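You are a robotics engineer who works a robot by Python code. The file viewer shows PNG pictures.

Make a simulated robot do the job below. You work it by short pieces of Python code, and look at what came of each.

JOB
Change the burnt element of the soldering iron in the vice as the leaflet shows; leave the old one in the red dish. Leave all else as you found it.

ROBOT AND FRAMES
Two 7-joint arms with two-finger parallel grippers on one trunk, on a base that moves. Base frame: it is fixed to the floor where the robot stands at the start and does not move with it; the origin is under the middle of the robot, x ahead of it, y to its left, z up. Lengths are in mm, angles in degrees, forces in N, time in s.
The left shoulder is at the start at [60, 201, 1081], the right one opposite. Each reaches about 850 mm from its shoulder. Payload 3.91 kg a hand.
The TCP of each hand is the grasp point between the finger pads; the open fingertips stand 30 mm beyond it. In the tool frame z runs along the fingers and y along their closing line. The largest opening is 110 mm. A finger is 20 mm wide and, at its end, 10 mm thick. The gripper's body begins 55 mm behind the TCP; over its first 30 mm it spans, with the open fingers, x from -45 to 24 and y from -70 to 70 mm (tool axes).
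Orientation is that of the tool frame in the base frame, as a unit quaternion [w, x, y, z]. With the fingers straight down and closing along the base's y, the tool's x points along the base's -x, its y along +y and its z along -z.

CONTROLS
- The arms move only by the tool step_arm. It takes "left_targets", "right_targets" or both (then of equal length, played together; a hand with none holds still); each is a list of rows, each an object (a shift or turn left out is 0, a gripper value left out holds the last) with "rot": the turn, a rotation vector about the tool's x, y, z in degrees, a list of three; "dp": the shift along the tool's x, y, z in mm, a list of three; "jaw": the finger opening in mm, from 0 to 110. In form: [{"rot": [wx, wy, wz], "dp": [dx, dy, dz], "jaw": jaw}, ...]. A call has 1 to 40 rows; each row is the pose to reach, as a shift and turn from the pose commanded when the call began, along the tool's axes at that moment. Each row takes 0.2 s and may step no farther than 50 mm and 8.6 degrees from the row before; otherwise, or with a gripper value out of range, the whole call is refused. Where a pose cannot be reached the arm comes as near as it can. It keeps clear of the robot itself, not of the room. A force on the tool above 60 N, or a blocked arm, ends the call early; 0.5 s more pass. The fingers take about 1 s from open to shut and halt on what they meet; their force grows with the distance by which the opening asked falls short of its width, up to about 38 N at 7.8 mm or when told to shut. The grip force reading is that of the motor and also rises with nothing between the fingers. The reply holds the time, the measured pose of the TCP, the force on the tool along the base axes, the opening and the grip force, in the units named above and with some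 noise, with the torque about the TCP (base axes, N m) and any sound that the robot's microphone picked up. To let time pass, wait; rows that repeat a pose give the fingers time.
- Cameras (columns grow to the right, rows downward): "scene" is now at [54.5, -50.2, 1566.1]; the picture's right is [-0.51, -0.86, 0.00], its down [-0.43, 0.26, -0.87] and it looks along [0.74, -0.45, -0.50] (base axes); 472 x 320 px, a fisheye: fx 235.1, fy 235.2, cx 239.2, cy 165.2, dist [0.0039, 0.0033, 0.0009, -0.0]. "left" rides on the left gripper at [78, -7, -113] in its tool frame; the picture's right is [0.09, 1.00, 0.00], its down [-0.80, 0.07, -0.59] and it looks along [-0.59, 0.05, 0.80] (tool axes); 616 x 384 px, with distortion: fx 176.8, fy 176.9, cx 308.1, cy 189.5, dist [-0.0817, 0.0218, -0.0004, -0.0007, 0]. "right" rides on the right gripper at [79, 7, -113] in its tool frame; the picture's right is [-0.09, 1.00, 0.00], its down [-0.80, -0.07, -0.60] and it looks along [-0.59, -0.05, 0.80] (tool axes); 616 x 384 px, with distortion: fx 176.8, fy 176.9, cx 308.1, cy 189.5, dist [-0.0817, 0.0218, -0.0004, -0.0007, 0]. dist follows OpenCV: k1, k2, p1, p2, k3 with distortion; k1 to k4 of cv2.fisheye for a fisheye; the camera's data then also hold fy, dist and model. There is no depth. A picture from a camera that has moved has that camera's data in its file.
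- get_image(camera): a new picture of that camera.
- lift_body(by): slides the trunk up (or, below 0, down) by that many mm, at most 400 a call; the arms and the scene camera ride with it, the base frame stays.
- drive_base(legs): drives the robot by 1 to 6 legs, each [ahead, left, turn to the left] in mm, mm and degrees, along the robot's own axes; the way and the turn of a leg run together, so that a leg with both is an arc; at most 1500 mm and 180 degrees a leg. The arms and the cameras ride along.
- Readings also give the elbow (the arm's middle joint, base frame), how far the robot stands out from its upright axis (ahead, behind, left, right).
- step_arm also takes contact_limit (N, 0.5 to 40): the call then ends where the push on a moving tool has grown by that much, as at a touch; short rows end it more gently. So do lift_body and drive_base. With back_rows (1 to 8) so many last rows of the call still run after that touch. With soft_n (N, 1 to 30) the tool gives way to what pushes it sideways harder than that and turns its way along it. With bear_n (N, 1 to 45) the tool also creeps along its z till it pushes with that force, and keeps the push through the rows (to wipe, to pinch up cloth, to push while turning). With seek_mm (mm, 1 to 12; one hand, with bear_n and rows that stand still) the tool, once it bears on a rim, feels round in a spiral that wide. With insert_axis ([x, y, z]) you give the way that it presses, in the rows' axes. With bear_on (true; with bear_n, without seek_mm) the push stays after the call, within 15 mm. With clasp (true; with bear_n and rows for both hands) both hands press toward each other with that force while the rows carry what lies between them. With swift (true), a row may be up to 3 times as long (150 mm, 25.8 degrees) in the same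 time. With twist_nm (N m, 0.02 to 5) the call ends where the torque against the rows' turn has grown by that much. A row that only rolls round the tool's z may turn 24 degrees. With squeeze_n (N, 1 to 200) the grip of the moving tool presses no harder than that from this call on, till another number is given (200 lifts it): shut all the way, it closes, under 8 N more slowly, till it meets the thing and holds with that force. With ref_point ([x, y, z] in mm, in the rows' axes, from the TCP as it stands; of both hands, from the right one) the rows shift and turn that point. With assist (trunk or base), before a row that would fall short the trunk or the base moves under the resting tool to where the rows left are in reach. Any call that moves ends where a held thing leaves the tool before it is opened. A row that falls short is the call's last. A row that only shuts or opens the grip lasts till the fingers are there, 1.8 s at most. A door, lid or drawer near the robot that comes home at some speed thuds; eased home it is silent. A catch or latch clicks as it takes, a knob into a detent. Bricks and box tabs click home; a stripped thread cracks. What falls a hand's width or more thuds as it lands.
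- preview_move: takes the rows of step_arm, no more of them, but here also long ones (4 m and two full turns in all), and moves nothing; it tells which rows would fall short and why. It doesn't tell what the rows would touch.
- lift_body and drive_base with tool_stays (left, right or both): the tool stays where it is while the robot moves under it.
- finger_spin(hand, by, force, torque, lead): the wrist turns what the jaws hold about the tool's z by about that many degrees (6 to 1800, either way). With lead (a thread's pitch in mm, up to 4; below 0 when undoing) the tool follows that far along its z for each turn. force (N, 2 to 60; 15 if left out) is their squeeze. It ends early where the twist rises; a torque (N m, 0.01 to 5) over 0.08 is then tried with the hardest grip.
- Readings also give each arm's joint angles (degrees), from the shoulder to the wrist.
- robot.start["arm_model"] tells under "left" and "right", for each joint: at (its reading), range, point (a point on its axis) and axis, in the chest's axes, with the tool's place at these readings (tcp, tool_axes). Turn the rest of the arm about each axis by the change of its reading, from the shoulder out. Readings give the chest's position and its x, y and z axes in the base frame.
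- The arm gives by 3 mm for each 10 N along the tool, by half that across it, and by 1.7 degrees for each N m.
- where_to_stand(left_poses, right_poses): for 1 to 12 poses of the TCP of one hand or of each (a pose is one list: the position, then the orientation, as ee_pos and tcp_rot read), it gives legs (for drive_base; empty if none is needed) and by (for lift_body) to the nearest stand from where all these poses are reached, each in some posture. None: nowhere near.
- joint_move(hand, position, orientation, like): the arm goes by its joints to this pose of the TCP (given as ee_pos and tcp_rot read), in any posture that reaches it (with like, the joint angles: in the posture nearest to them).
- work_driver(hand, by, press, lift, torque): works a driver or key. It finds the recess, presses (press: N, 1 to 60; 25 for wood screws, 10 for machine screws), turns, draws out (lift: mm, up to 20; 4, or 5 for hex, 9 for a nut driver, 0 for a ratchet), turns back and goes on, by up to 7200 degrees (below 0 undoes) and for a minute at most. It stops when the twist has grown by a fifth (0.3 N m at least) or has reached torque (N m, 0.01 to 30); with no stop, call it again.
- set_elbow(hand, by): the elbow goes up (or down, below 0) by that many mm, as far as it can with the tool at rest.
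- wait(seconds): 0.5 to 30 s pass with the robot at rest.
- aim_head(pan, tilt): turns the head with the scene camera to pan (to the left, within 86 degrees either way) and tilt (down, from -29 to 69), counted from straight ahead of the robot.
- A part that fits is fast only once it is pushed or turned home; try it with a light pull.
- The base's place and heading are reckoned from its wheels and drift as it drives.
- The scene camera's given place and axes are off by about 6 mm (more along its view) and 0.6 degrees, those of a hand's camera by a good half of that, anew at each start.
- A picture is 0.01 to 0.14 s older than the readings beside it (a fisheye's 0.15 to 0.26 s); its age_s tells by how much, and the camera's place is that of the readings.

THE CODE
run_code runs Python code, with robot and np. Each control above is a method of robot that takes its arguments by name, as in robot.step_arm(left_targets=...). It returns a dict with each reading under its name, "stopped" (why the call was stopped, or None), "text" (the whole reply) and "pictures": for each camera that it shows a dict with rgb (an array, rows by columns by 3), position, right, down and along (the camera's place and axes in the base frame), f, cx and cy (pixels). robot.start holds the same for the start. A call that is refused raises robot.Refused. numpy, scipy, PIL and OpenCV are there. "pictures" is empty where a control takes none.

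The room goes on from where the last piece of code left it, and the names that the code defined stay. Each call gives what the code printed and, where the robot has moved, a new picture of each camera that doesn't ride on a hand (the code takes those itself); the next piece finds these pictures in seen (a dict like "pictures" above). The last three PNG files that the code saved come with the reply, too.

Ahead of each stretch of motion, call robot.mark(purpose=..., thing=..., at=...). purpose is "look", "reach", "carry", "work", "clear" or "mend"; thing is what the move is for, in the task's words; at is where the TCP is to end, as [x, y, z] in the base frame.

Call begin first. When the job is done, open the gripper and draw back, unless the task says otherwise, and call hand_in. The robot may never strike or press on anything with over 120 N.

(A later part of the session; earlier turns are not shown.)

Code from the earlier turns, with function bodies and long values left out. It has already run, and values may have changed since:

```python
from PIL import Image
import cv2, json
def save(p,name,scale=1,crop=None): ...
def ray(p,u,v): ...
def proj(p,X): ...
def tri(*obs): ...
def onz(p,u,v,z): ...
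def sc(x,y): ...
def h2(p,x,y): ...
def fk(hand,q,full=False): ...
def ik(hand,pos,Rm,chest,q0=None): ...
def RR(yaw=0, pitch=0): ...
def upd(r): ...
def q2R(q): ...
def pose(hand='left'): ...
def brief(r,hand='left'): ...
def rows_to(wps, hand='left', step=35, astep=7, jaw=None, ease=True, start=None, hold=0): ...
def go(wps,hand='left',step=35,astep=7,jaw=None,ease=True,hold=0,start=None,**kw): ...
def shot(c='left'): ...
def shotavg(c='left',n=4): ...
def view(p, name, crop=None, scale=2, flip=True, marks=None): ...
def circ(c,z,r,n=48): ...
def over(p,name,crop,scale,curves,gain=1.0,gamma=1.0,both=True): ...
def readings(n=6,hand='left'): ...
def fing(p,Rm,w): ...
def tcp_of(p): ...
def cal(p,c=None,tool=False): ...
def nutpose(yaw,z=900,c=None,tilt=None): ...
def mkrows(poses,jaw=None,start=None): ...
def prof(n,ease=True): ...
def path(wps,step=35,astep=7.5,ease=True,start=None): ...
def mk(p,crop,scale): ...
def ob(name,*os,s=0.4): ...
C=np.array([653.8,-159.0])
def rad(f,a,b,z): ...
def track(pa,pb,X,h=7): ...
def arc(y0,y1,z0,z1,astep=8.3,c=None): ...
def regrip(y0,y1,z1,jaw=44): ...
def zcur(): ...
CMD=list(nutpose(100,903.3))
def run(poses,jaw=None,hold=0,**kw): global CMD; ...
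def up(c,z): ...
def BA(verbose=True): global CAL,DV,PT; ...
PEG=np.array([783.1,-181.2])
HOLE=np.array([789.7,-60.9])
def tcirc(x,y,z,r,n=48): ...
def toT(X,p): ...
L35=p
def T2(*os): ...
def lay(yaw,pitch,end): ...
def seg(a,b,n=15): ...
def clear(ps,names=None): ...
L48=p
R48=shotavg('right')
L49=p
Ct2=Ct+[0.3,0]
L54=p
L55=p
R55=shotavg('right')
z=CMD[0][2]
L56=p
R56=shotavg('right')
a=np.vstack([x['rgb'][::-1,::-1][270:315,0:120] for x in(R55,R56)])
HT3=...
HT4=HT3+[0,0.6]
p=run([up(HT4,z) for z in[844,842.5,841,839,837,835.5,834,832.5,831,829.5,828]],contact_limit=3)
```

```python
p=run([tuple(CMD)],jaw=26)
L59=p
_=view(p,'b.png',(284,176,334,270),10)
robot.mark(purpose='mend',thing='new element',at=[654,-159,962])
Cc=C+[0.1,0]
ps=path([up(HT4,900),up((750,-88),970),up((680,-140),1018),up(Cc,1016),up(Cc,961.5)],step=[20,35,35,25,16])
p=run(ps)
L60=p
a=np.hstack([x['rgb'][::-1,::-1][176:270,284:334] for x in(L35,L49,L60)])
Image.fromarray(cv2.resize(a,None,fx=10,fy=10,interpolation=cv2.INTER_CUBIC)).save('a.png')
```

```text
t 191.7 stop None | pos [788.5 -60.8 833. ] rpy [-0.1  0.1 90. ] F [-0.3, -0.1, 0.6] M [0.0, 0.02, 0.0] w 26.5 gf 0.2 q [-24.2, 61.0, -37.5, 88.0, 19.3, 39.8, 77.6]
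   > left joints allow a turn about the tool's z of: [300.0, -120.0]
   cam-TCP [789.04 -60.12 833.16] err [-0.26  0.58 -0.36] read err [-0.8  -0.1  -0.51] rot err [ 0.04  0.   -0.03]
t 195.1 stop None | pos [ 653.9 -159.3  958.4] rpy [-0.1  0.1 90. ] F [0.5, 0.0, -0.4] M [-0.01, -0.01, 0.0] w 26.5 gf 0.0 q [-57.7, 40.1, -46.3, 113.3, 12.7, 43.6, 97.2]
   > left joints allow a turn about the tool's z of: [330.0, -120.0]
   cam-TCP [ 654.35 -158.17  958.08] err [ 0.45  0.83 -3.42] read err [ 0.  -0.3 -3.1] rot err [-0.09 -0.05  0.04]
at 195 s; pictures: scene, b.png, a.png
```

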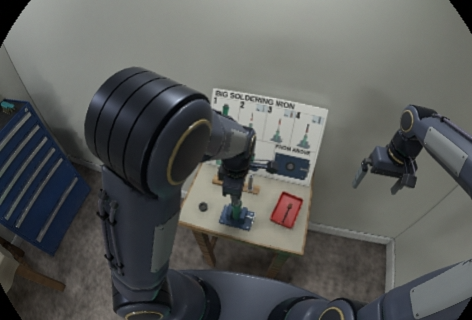

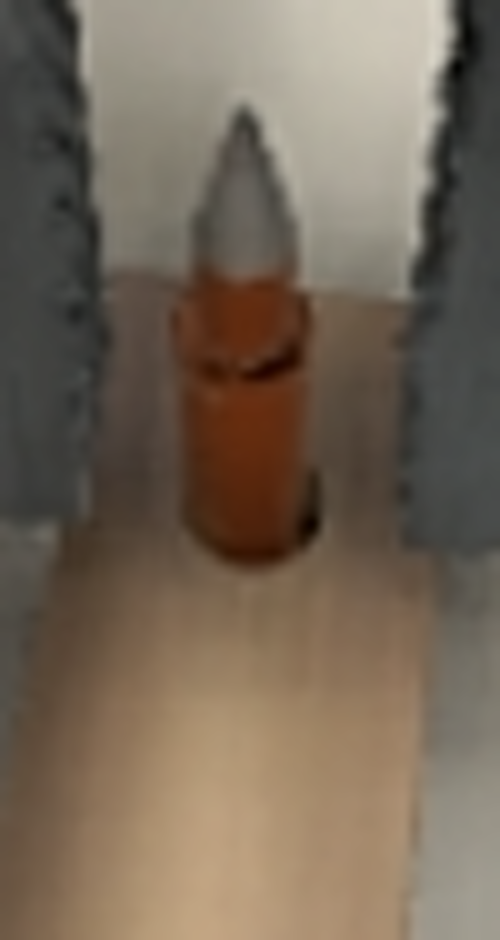

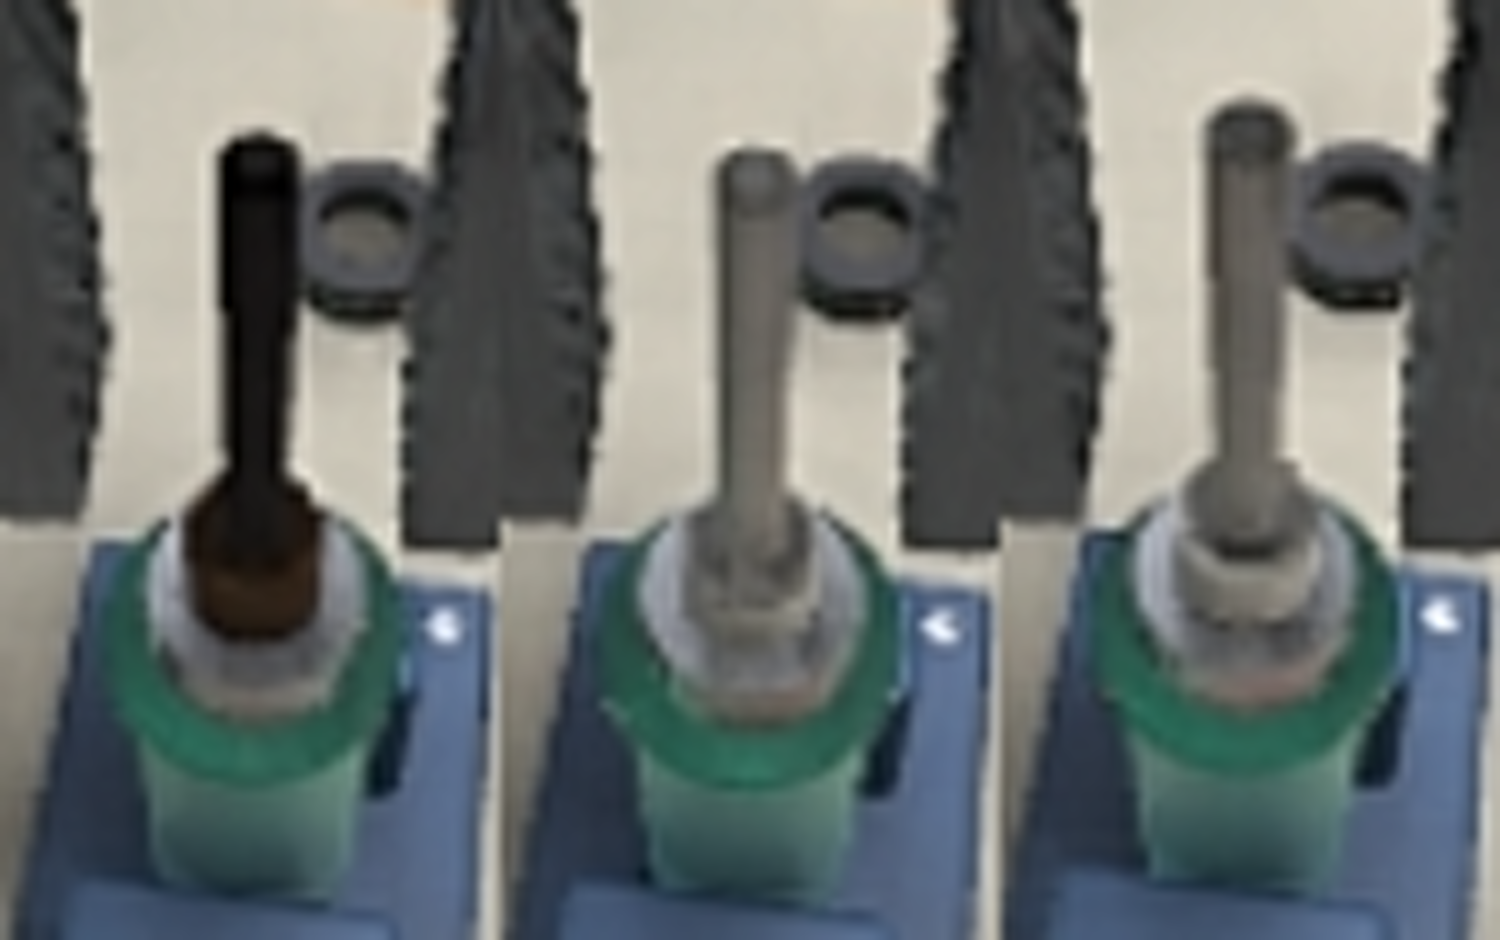

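```python
p=run([tuple(CMD)],jaw=0,squeeze_n=28)
L61=p
z=CMD[0][2]
p=run([up(Cc,z+d) for d in np.arange(0.5,5.1,0.5)],contact_limit=3)
L62=p
a=np.hstack([x['rgb'][::-1,::-1][176:270,284:334] for x in(L48,L61,L62)])
Image.fromarray(cv2.resize(a,None,fx=10,fy=10,interpolation=cv2.INTER_CUBIC)).save('a.png')
R62=shotavg('right')
a=np.vstack([x['rgb'][::-1,::-1][270:315,0:120] for x in(R48,R62)])
Image.fromarray(cv2.resize(a,None,fx=9,fy=9,interpolation=cv2.INTER_CUBIC)).save('r.png')
```

```text
t 196.7 stop None | pos [ 653.5 -160.6  958.9] rpy [-0.1 -0.2 90. ] F [-1.0, -0.2, 1.2] M [0.0, 0.03, -0.01] w 5.4 gf 23.6 q [-58.0, 40.2, -46.4, 113.1, 12.5, 43.8, 97.5]
   > left joints allow a turn about the tool's z of: [330.0, -120.0]
   cam-TCP [ 653.9  -158.73  957.62] err [-0.    0.27 -3.88] read err [-0.4 -1.6 -2.6] rot err [ 0.24 -0.14  0.05]
t 199.4 stop None | pos [ 653.3 -160.3  967. ] rpy [-0.1 -0.2 90. ] F [0.2, -0.2, 0.6] M [0.01, -0.01, 0.03] w 5.4 gf 23.0 q [-59.1, 39.3, -47.2, 112.9, 11.9, 45.1, 98.1]
   > left joints allow a turn about the tool's z of: [330.0, -120.0]
   cam-TCP [ 654.77 -159.5   965.96] err [ 0.87 -0.5  -0.54] read err [-0.6 -1.3  0.5] rot err [ 0.2  -0.18 -0.01]
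at 199 s; pictures: scene, a.png, r.png
```

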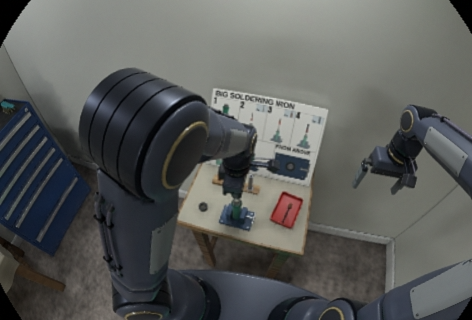

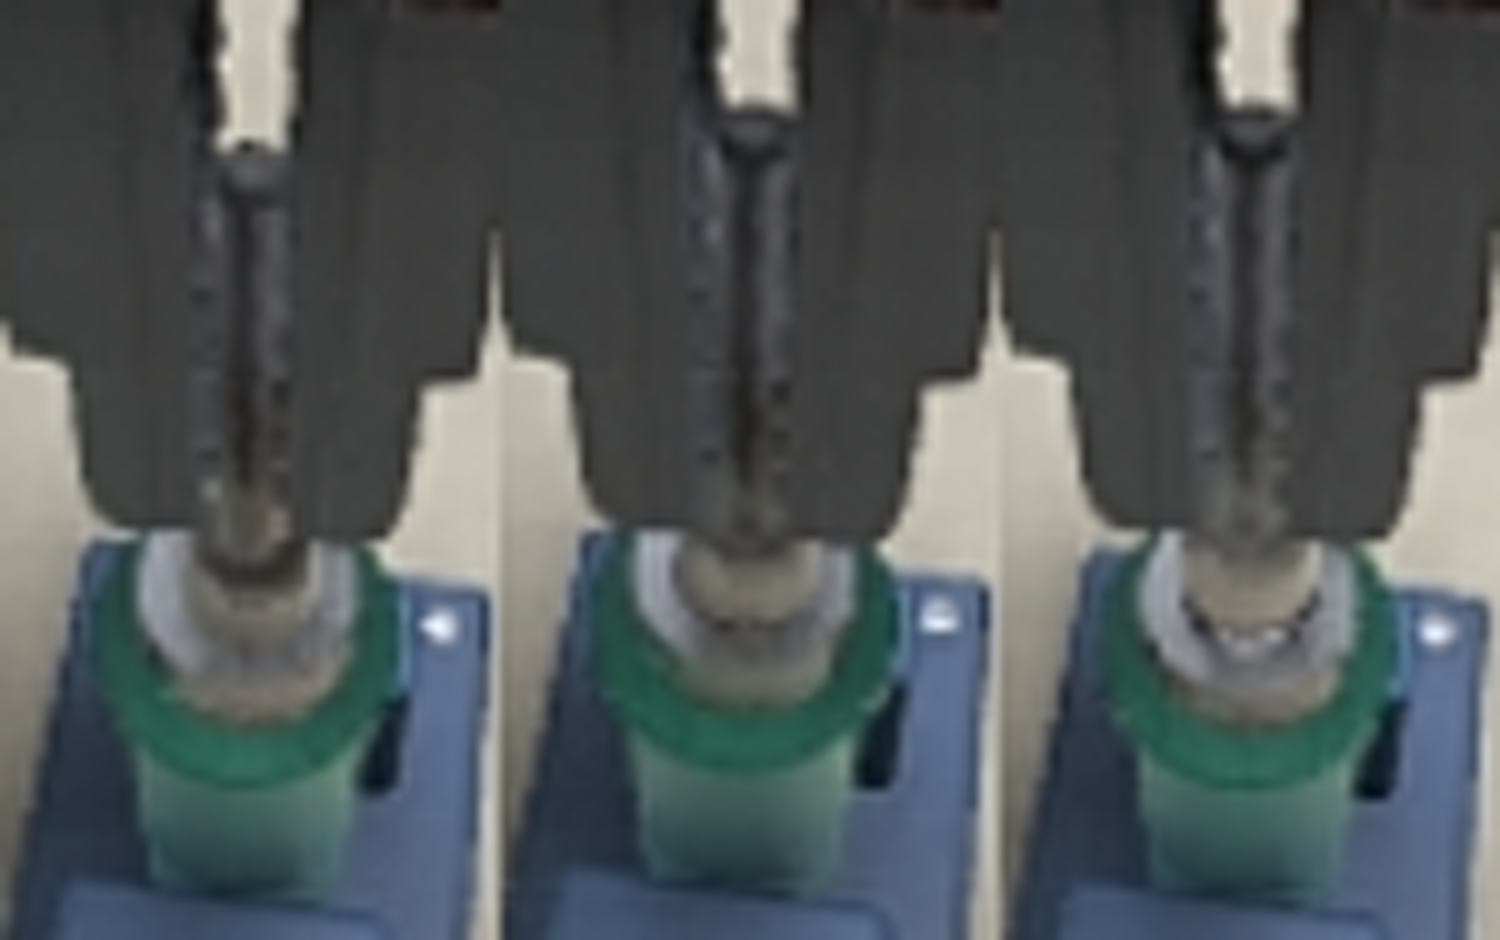

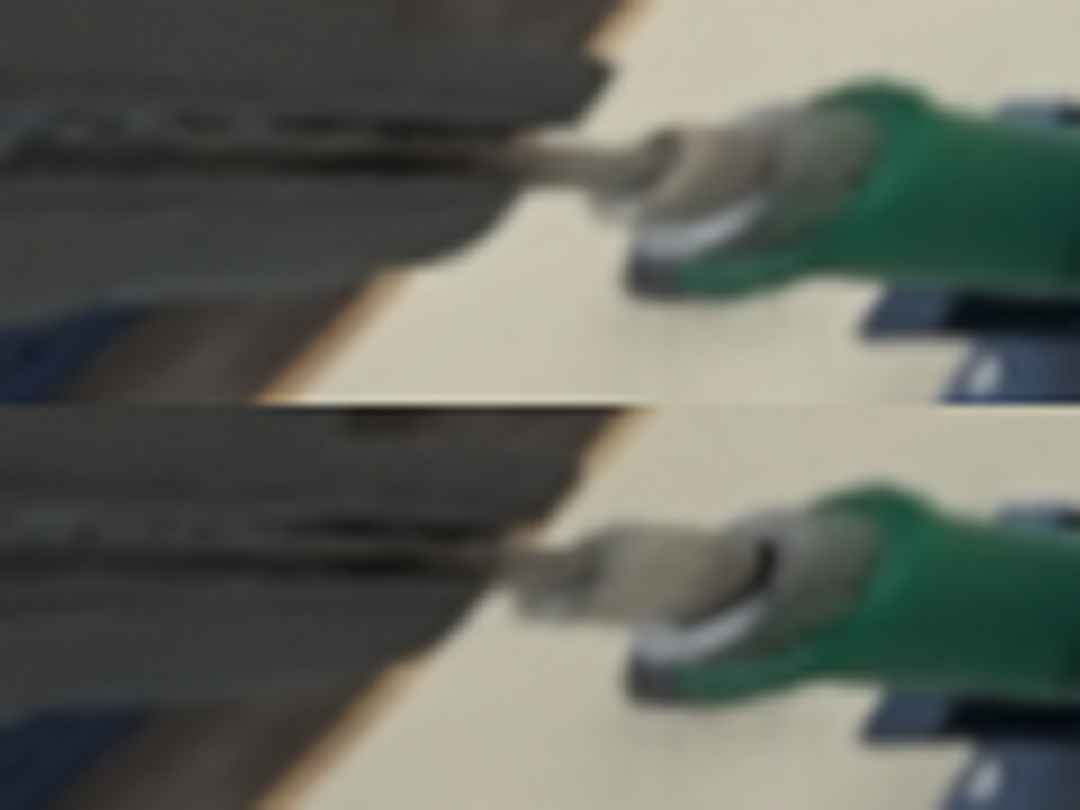

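```python
ps=[up(Cc,z) for z in[969,972,973,971,968.5,966.5,965,963.5,962,960.5,959,957.5,956,954.5]]
p=run(ps,contact_limit=6)
L63=p
a=np.hstack([x['rgb'][::-1,::-1][176:270,284:334] for x in(L61,L62,L63)])
Image.fromarray(cv2.resize(a,None,fx=10,fy=10,interpolation=cv2.INTER_CUBIC)).save('a.png')
R63=shotavg('right')
a=np.vstack([x['rgb'][::-1,::-1][270:315,0:120] for x in(R48,R63)])
Image.fromarray(cv2.resize(a,None,fx=9,fy=9,interpolation=cv2.INTER_CUBIC)).save('r.png')
```

```text
t 202.7 stop stopped in row 14 (left hand): the force on the tool changed by as much as was asked; the commanded pose now lies on the row's line, as far along as the tool got | pos [ 652.7 -159.9  957. ] rpy [-0.2 -0.2 90. ] F [0.3, -1.0, -3.4] M [-0.09, 0.0, 0.01] w 5.4 gf 23.4 q [-58.0, 40.2, -46.3, 113.3, 12.6, 43.5, 97.5]
   > left joints allow a turn about the tool's z of: [330.0, -120.0]
   > heard: snap
   > stopped in row 14 (left hand): the force on the tool changed by as much as was asked; the commanded pose now lies on the row's line, as far along as the tool got
   CMD on line [ 653.9  -159.    957.39]
   cam-TCP [ 653.83 -158.4   957.77] err [-0.07  0.6   0.38] read err [-1.2  -0.9  -0.39] rot err [ 0.2  -0.04 -0.04]
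at 203 s; pictures: scene, a.png, r.png
```

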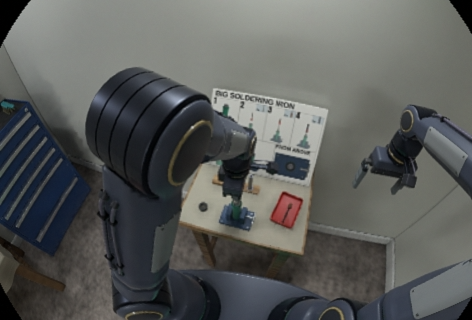

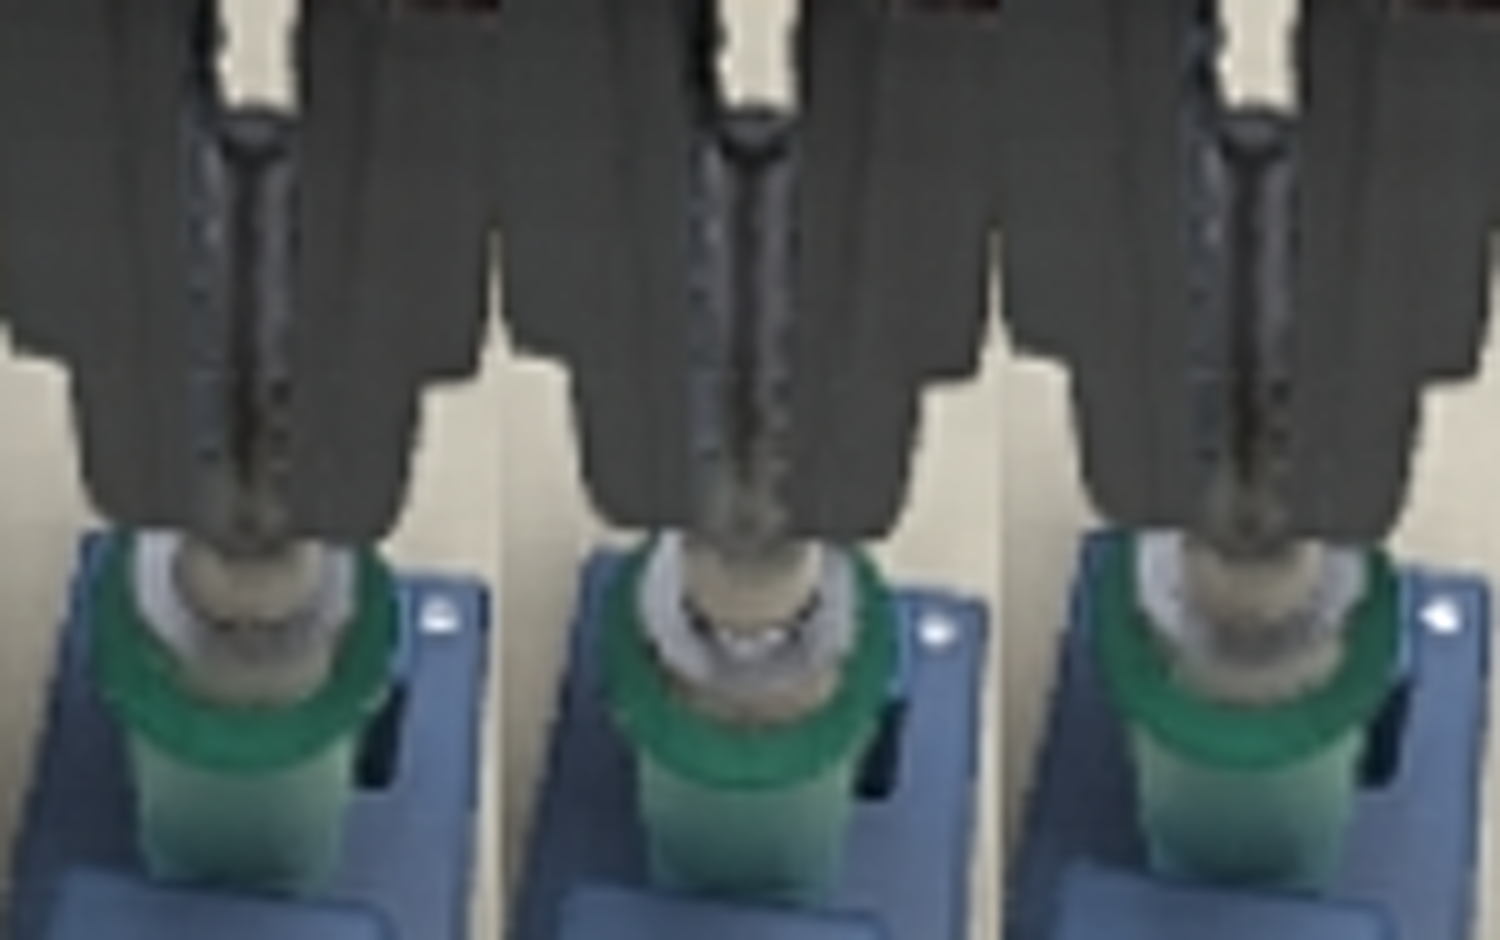

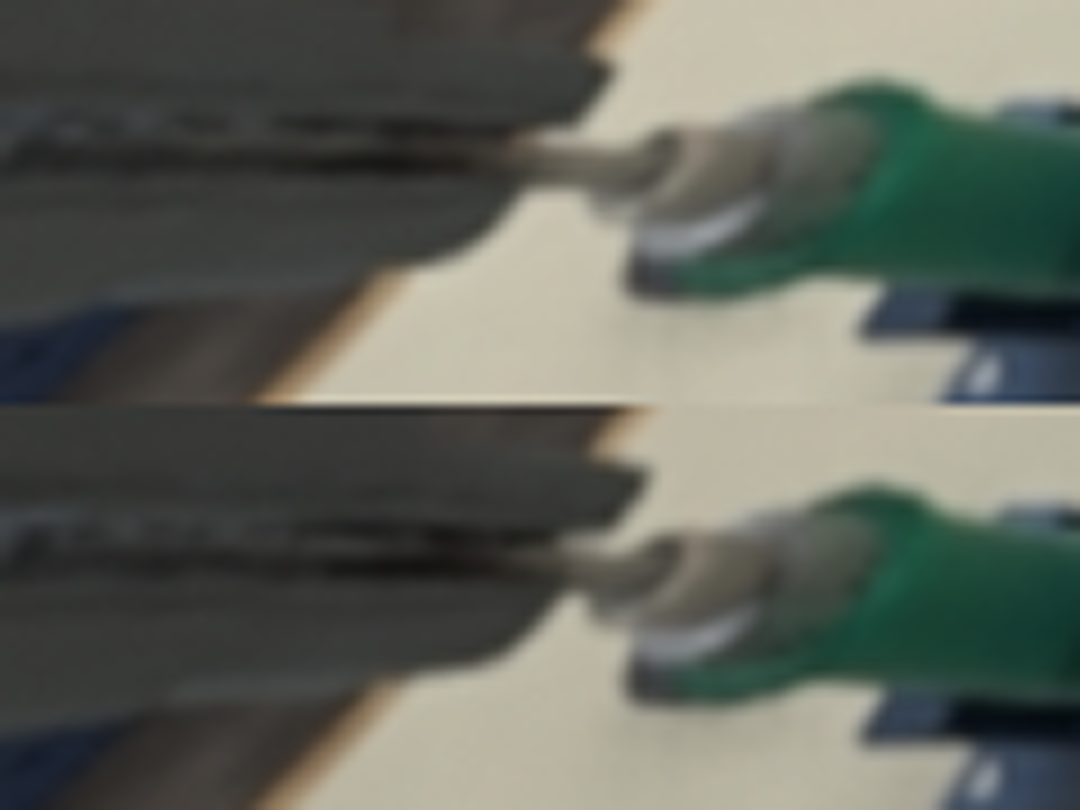

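```python
robot.mark(purpose='clear',thing='new element',at=[654,-159,1014])
p=run([tuple(CMD)],jaw=26)
L64=p
robot.mark(purpose='reach',thing='tip of the soldering iron',at=[789,-61,834])
HT=np.array([788.8,-61.2])
ps=path([up(Cc,1014),up((680,-140),1018),up((750,-88),970),up(HT,895),up(HT,834.5)],step=[18,25,35,35,16])
p=run(ps)
L65=p
cur=[tcirc(0,0,10.3,5.5),tcirc(0,0,49.3,5.5),toT(circ(HOLE,792,6.5),p),tcirc(0,0,-17.5,.5,6)]
g65=over(cal(p,tool=True),'a.png',(284,176,334,250),12,cur,gamma=0.7)
_=view(L64,'b.png',(284,176,334,270),10)
```

```text
t 203.4 stop None | pos [ 654.9 -159.4  958.9] rpy [ 0.  -0.2 90. ] F [-0.2, -0.5, 0.2] M [-0.01, 0.0, -0.01] w 26.3 gf 0.1 q [-57.8, 40.2, -46.3, 113.1, 12.5, 43.8, 97.4]
   > left joints allow a turn about the tool's z of: [330.0, -120.0]
   cam-TCP [ 654.86 -157.52  959.26] err [0.96 1.48 1.88] read err [ 1.   -0.4   1.51] rot err [ 0.2  -0.05  0.02]
t 206.9 stop None | pos [787.8 -61.3 838.1] rpy [-0.1 -0.2 89.8] F [0.3, 0.4, 0.5] M [0.02, -0.01, -0.02] w 26.3 gf 0.1 q [-24.4, 60.3, -37.1, 88.2, 18.0, 40.0, 78.7]
   > left joints allow a turn about the tool's z of: [300.0, -120.0]
   cam-TCP [787.97 -61.42 838.36] err [-0.83 -0.22  3.86] read err [-1.  -0.1  3.6] rot err [ 0.19 -0.02 -0.02]
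at 207 s; pictures: scene, a.png, b.png
```

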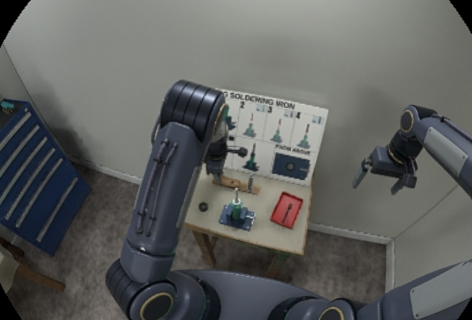

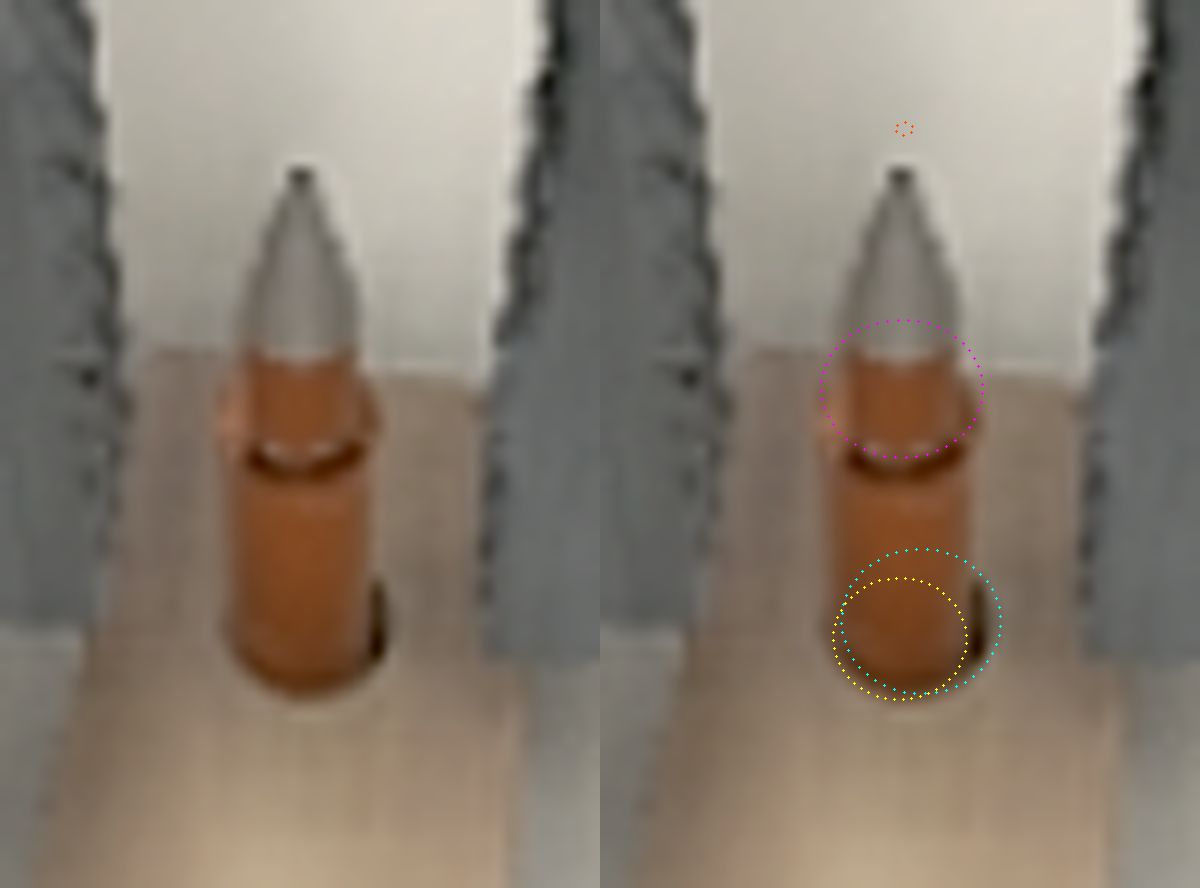

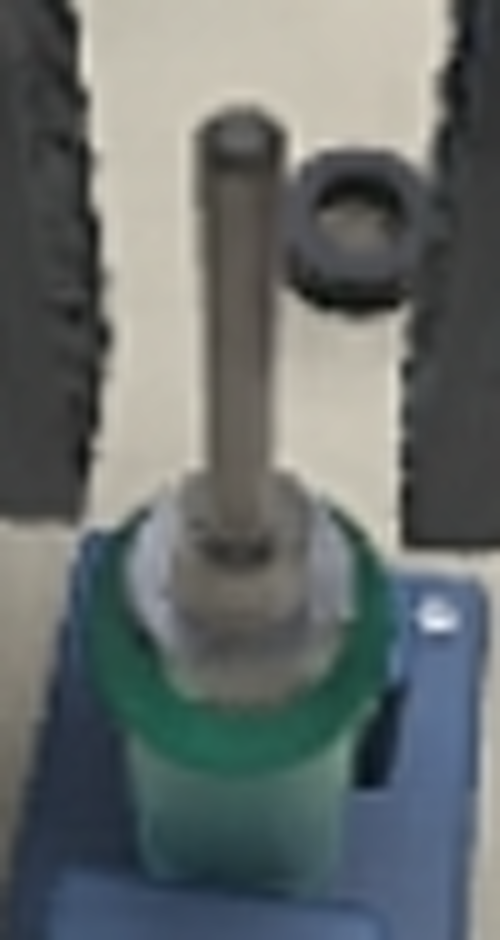

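```python
CMD[0]=CMD[0]+[0,0,2.8]
robot.mark(purpose='carry',thing='tip of the soldering iron',at=[654,-159,1028])
p=run([up(HT,834.5),up(HT,834.5)],jaw=[18,0],squeeze_n=16)
L66=p
p=run([up(HT,z) for z in[836.5,839.5,843,847,851]],contact_limit=8)
L67=p
if p['r']['stopped'] is None:
    Ct=C+[0.3,0.1]
    wps=[up(HT,915),up((750,-88),1005),up((675,-144),1049),up(Ct,1044),up(Ct,1029)]
    p=run(path(wps,step=[28,35,30,16,8]))
    L68=p
    cur=[tcirc(0,0,10.3,5.5),tcirc(0,0,49.3,5.5),toT(circ(C,902,11),p),toT(circ(C,913.5,6.5),p),toT(circ(C,974,3),p),toT(circ(C,890,17),p)]
    g68=over(cal(p,tool=True),'a.png',(284,180,334,280),12,cur,gamma=0.8)
```

```text
t 208.3 stop None | pos [788.2 -60.6 834.1] rpy [ 0.  -0.2 89.9] F [0.6, 0.3, -0.2] M [-0.04, -0.04, 0.0] w 10.8 gf 18.2 q [-23.9, 60.5, -36.8, 88.1, 18.2, 39.8, 78.4]
   > left joints allow a turn about the tool's z of: [300.0, -120.0]
   cam-TCP [788.46 -60.05 834.86] err [-0.34  1.15  0.36] read err [-0.6  0.6 -0.4] rot err [-0.03  0.   -0.12]
t 209.7 stop None | pos [788.  -61.5 850.4] rpy [ 0.   0.  89.9] F [0.3, 1.0, -0.1] M [0.03, 0.0, 0.0] w 10.8 gf 17.1 q [-25.1, 58.7, -37.6, 88.7, 17.6, 41.3, 78.8]
   > left joints allow a turn about the tool's z of: [300.0, -120.0]
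   cam-TCP [787.13 -60.45 849.48] err [-1.67  0.75 -1.52] read err [-0.8 -0.3 -0.6] rot err [-0.08 -0.08 -0.06]
t 213.0 stop None | pos [ 654.6 -158.2 1026.9] rpy [ 0.  -0.2 89.9] F [0.3, -0.6, 0.1] M [0.0, 0.0, 0.01] w 10.8 gf 17.8 q [-64.6, 32.8, -51.4, 108.4, 7.2, 56.0, 101.8]
   > left joints allow a turn about the tool's z of: [310.0, -120.0]
   cam-TCP [ 654.4  -159.35 1026.44] err [ 0.3  -0.45 -2.56] read err [ 0.5  0.7 -2.1] rot err [ 0.02  0.06 -0.08]
at 213 s; pictures: scene, a.png
```

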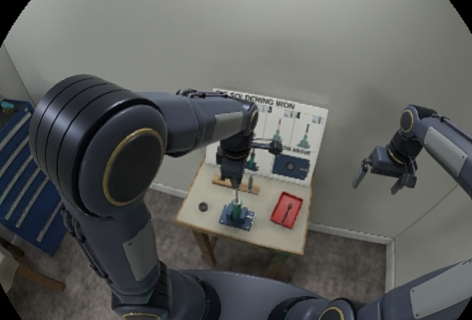

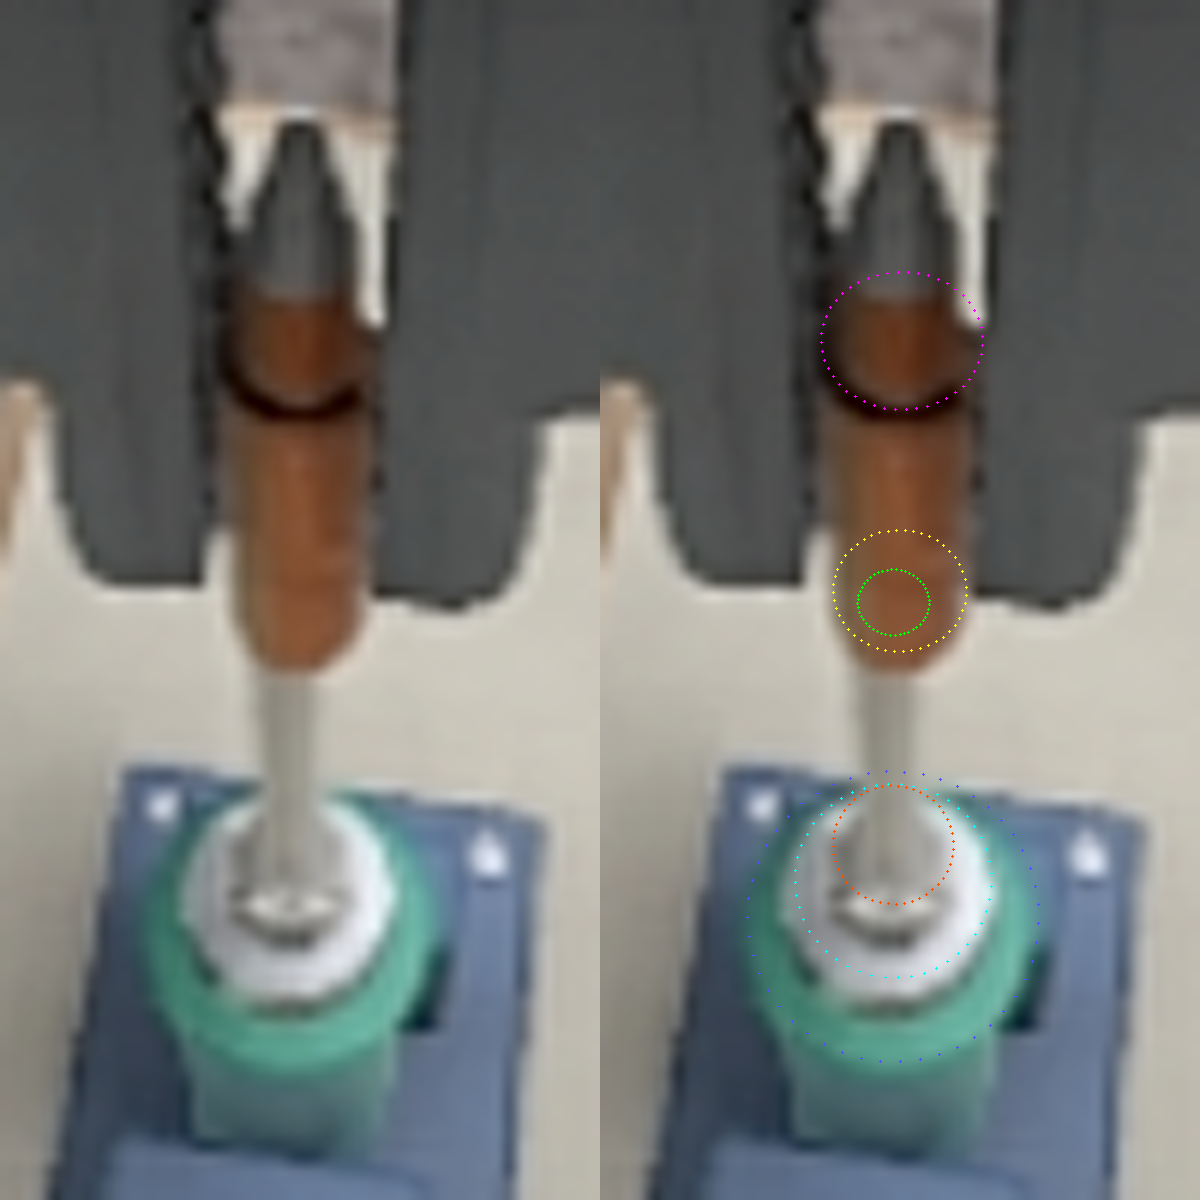

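```python
robot.mark(purpose='work',thing='tip of the soldering iron',at=[654,-158,988])
Ct2=Ct+[-0.5,0.5]
p=run([up(Ct2,z) for z in[1028.5,1027.5,1026.5,1025.5,1024.5,1023.5,1022,1020,1018,1016]],contact_limit=2.5,hold=2)
L69=p
cur=[tcirc(0,0,10.3,5.5),tcirc(0,0,49.3,5.5),toT(circ(C,902,11),p),toT(circ(C,913.5,6.5),p),toT(circ(C,974,3),p),toT(circ(C,890,17),p)]
g69=over(cal(p,tool=True),'a.png',(284,180,334,280),12,cur,gamma=0.8)
```

```text
t 215.5 stop None | pos [ 653.3 -157.6 1015.3] rpy [ 0.  -0.2 89.9] F [-0.2, -0.4, 0.1] M [0.01, 0.02, 0.02] w 10.8 gf 17.3 q [-63.7, 33.7, -50.7, 109.9, 7.9, 53.7, 101.2]
   > left joints allow a turn about the tool's z of: [310.0, -120.0]
   > heard: pop
   cam-TCP [ 653.6  -158.27 1015.2 ] err [-0.    0.13 -0.8 ] read err [-0.3  0.8 -0.7] rot err [ 0.06  0.14 -0.13]
at 216 s; pictures: scene, a.png
```

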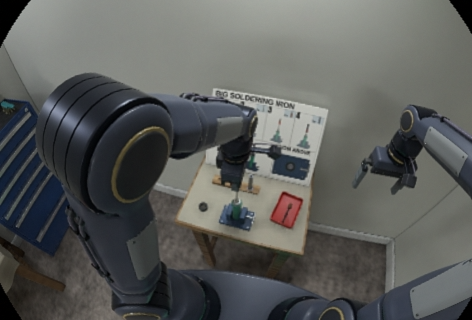

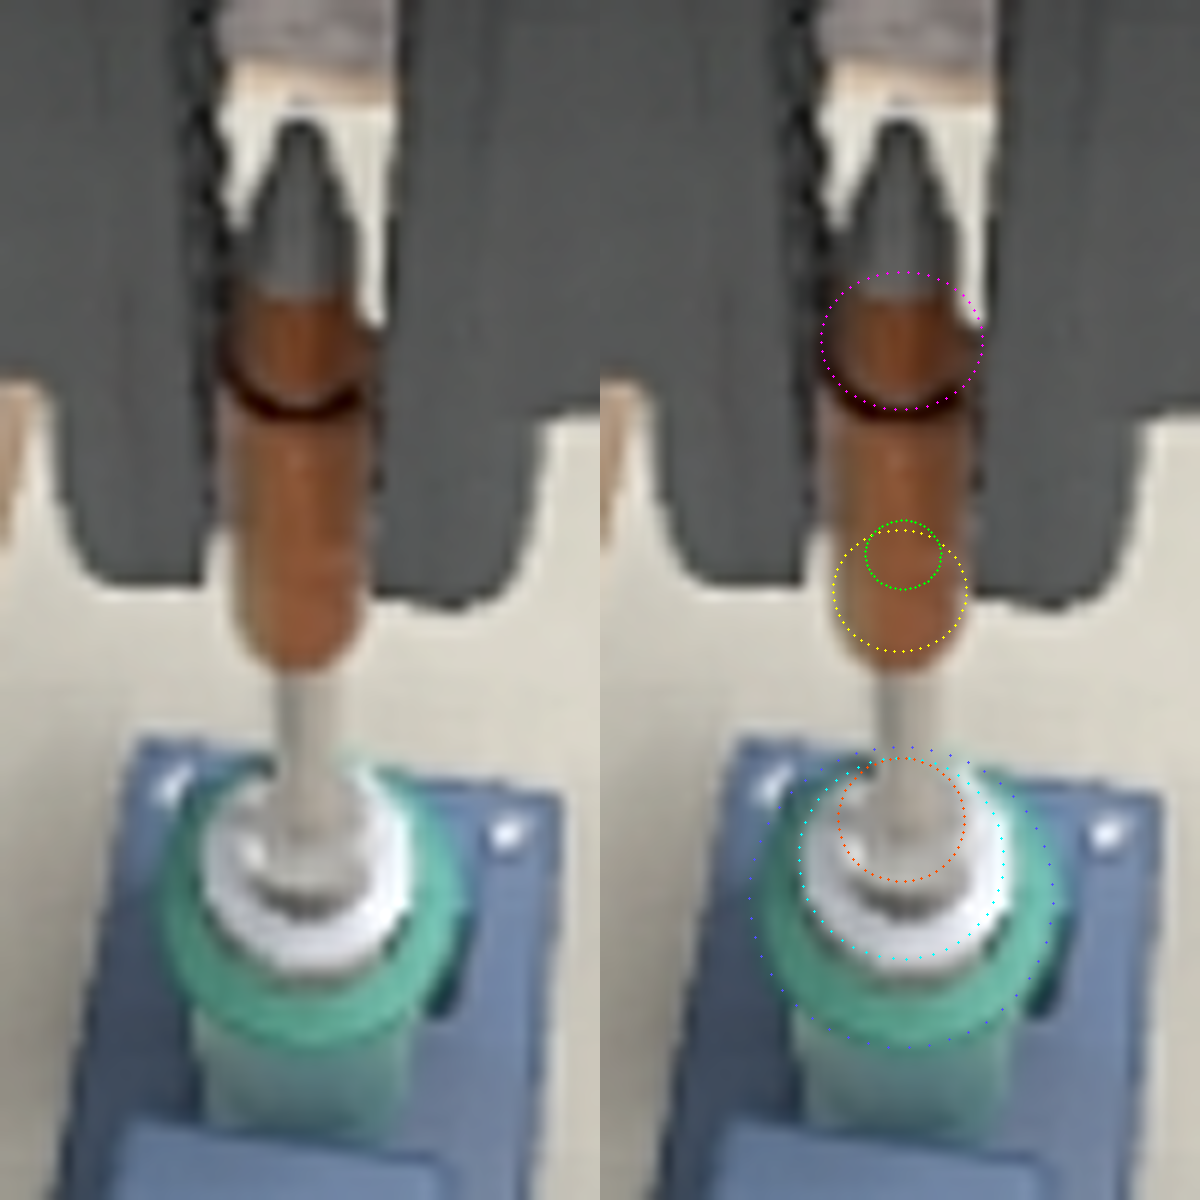

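```python
def flow(pa,pb,pts,h=8):
    ga=cv2.cvtColor(pa['rgb'],cv2.COLOR_RGB2GRAY);gb=cv2.cvtColor(pb['rgb'],cv2.COLOR_RGB2GRAY)
    ua=np.float32(proj(cal(pa),pts))[:,None,:]
    n,st,er=cv2.calcOpticalFlowPyrLK(ga,gb,ua,None,winSize=(2*h+1,2*h+1),maxLevel=1)
    return (n-ua)[:,0].round(2).tolist()
pts=np.array([[C[0],C[1]-12,890],PT['blockNR'],PT['tabNL']])
for i in range(4):
    r=upd(robot.wait(seconds=0.5));q=shotavg()
    print(r['clock'],r['left_ee_pos'],tcp_of(q)[0].round(2),r['left_wrist_force'],flow(L69,q,pts),r['chest position'],[l for l in r['text'].split('\n') if 'heard' in l])
print(L69['r']['text'])
```

```text
216.0 [653.3, -157.5, 1015.4] [ 653.59 -158.16 1015.3 ] [0.2, -0.3, 0.0] [[-0.15000000596046448, 0.029999999329447746], [0.05999999865889549, -0.05999999865889549], [-0.2800000011920929, -5.340000152587891]] [264.2, -251.4, 1084.4] []
216.5 [653.3, -157.6, 1015.4] [ 653.59 -158.17 1015.3 ] [-0.4, -0.6, -1.4] [[-0.12999999523162842, 0.0], [0.05000000074505806, -0.05000000074505806], [-0.28999999165534973, -5.070000171661377]] [264.2, -251.4, 1084.4] []
217.0 [653.3, -157.5, 1015.4] [ 653.6  -158.16 1015.3 ] [-0.3, 0.2, 0.2] [[-0.07000000029802322, -0.019999999552965164], [0.03999999910593033, -0.05000000074505806], [0.05999999865889549, -0.46000000834465027]] [264.2, -251.4, 1084.4] []
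217.6 [653.3, -157.5, 1015.4] [ 653.59 -158.16 1015.3 ] [-0.6, -0.5, -0.1] [[-0.27000001072883606, 0.07999999821186066], [0.07999999821186066, -0.07999999821186066], [-0.3700000047683716, -9.510000228881836]] [264.2, -251.4, 1084.4] []
clock: 215.5
left_ee_pos: [653.3, -157.6, 1015.3]
left_tcp_rot: [0.001, -0.707, 0.708, 0.001]
left_wrist_force: [-0.2, -0.4, 0.1]
left_mean force: [-0.27, -0.06, -0.3]
left_moment: [0.01, 0.02, 0.02]
left_grip_width: 10.8
left_grip_force: 17.3
left_joint angles: [-63.7, 33.7, -50.7, 109.9, 7.9, 53.7, 101.2]
left_elbow: [405.3, -109.7, 1406.0]
right_ee_pos: [676.4, -525.8, 1082.4]
right_tcp_rot: [-0.001, -0.004, 1.0, 0.001]
right_wrist_force: [-0.3, -0.2, -0.7]
right_mean force: [-0.03, -0.27, -0.71]
right_moment: [0.01, -0.01, 0.01]
right_grip_width: 109.9
right_grip_force: 0.1
right_joint angles: [4.0, 10.0, 3.9, 101.3, -22.1, 70.1, 7.7]
right_elbow: [382.8, -565.6, 1394.0]
left joints allow a turn about the tool's z of: [310.0, -120.0]
trunk travel left (down, up): [-528.0, 62.0]
robot x, y, heading: [262.0, -249.6, 0.5]
stands out: [456.0, 287.0, 294.0, 385.0]
chest position: [264.2, -251.4, 1084.4]
chest axes: [[0.9999, 0.01, -0.0015], [-0.01, 0.9999, 0.0007], [0.0015, -0.0006, 1.0]]
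head pan, tilt: [11.9, 52.0]
heard: pop
at 218 s; pictures: scene
```

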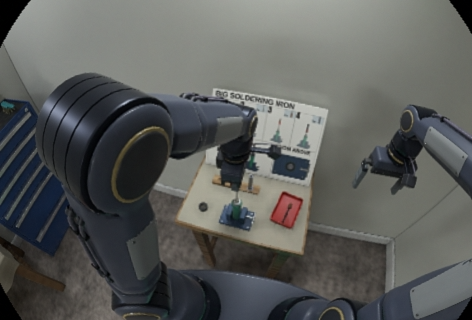

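```python
robot.mark(purpose='mend',thing='new element',at=[654,-158,987])
Ct3=Ct2+[0.3,0]
p=run([up(Ct3,z) for z in[1012,1007,1002,997,993,991,989.5,988,987,986,985,984,983,982]],contact_limit=7)
L70=p
cur=[tcirc(0,0,10.3,5.5),tcirc(0,0,49.3,5.5),toT(circ(C,902,11),p),toT(circ(C,913.5,6.5),p),toT(circ(C,974,3),p),toT(circ(C,890,17),p)]
g70=over(cal(p,tool=True),'a.png',(284,180,334,280),12,cur,gamma=0.8)
```

```text
t 220.5 stop stopped in row 12 (left hand): the force on the tool changed by as much as was asked; the commanded pose now lies on the row's line, as far along as the tool got | pos [ 653.8 -157.6  986.4] rpy [ 0.  -0.2 89.9] F [-0.3, -0.5, 0.3] M [-0.03, 0.03, 0.0] w 10.8 gf 17.6 q [-60.5, 36.7, -48.4, 111.7, 9.9, 48.7, 99.3]
   > left joints allow a turn about the tool's z of: [340.0, -120.0]
   > heard: snap
   > stopped in row 12 (left hand): the force on the tool changed by as much as was asked; the commanded pose now lies on the row's line, as far along as the tool got
   CMD on line [ 653.9  -158.4   986.32]
   cam-TCP [ 655.12 -156.71  986.26] err [ 1.22  1.69 -0.06] read err [-0.1   0.8   0.07] rot err [ 0.04  0.05 -0.1 ]
at 220 s; pictures: scene, a.png
```

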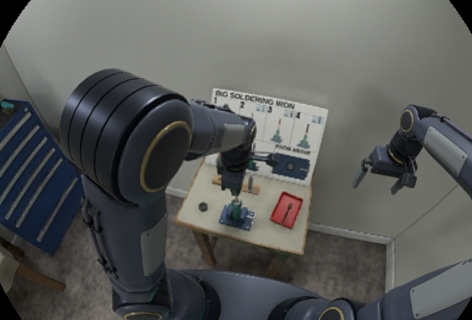

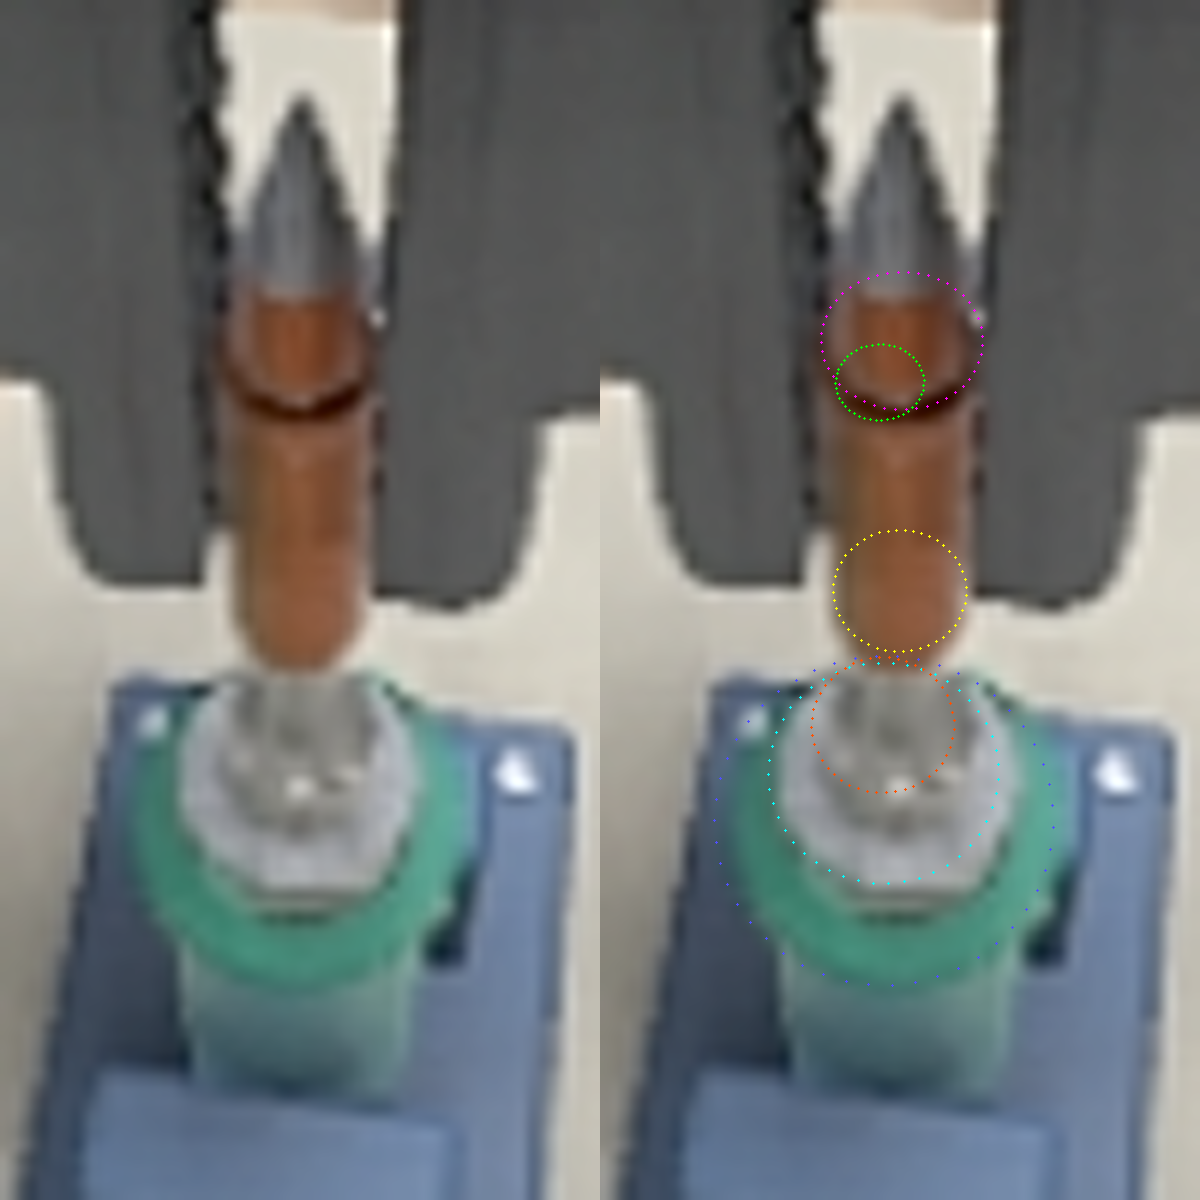

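```python
robot.mark(purpose='clear',thing='tip of the soldering iron',at=[654,-158,1044])
p=run([tuple(CMD)],jaw=30)
L71=p
_=view(p,'b.png',(284,176,334,270),10)
robot.mark(purpose='reach',thing='sleeve of the soldering iron',at=[781,-181,880])
SP=np.array([781.2,-181.2])
ps=path([up(Ct3,1044),up((695,-165),1046),up((760,-178),975),up(SP,915),up(SP,880)],step=[18,25,35,35,14])
p=run(ps)
L72=p
T=tcp_of(p)[0]
cur=[tcirc(0,0,T[2]-861,7.3),tcirc(0,0,T[2]-785,11),toT(circ(PEG,785,11),p)]
g72=over(cal(p,tool=True),'a.png',(284,190,334,270),12,cur,gamma=0.8)
f=view(p,'l.png')
```

```text
t 221.2 stop None | pos [ 652.6 -157.8  985.1] rpy [ 0.2 -0.2 89.9] F [-0.3, -0.1, -0.2] M [0.01, 0.0, -0.01] w 30.5 gf 0.1 q [-60.4, 36.8, -48.3, 111.8, 10.0, 48.6, 99.3]
   > left joints allow a turn about the tool's z of: [340.0, -120.0]
   cam-TCP [ 653.16 -158.1   986.13] err [-0.74  0.3  -0.2 ] read err [-1.3   0.6  -1.23] rot err [ 0.15  0.17 -0.08]
t 224.6 stop None | pos [ 782.3 -180.9  878.8] rpy [ 0.2 -0.2 89.9] F [-0.3, -0.1, -0.8] M [-0.02, 0.0, 0.06] w 30.5 gf 0.1 q [-39.3, 61.8, -37.6, 85.3, 18.5, 47.1, 93.2]
   > left joints allow a turn about the tool's z of: [320.0, -100.0]
   cam-TCP [ 782.69 -180.84  878.84] err [ 1.49  0.36 -1.16] read err [ 1.1  0.3 -1.2] rot err [ 0.02  0.06 -0.07]
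at 225 s; pictures: scene, b.png, a.png, l.png
```

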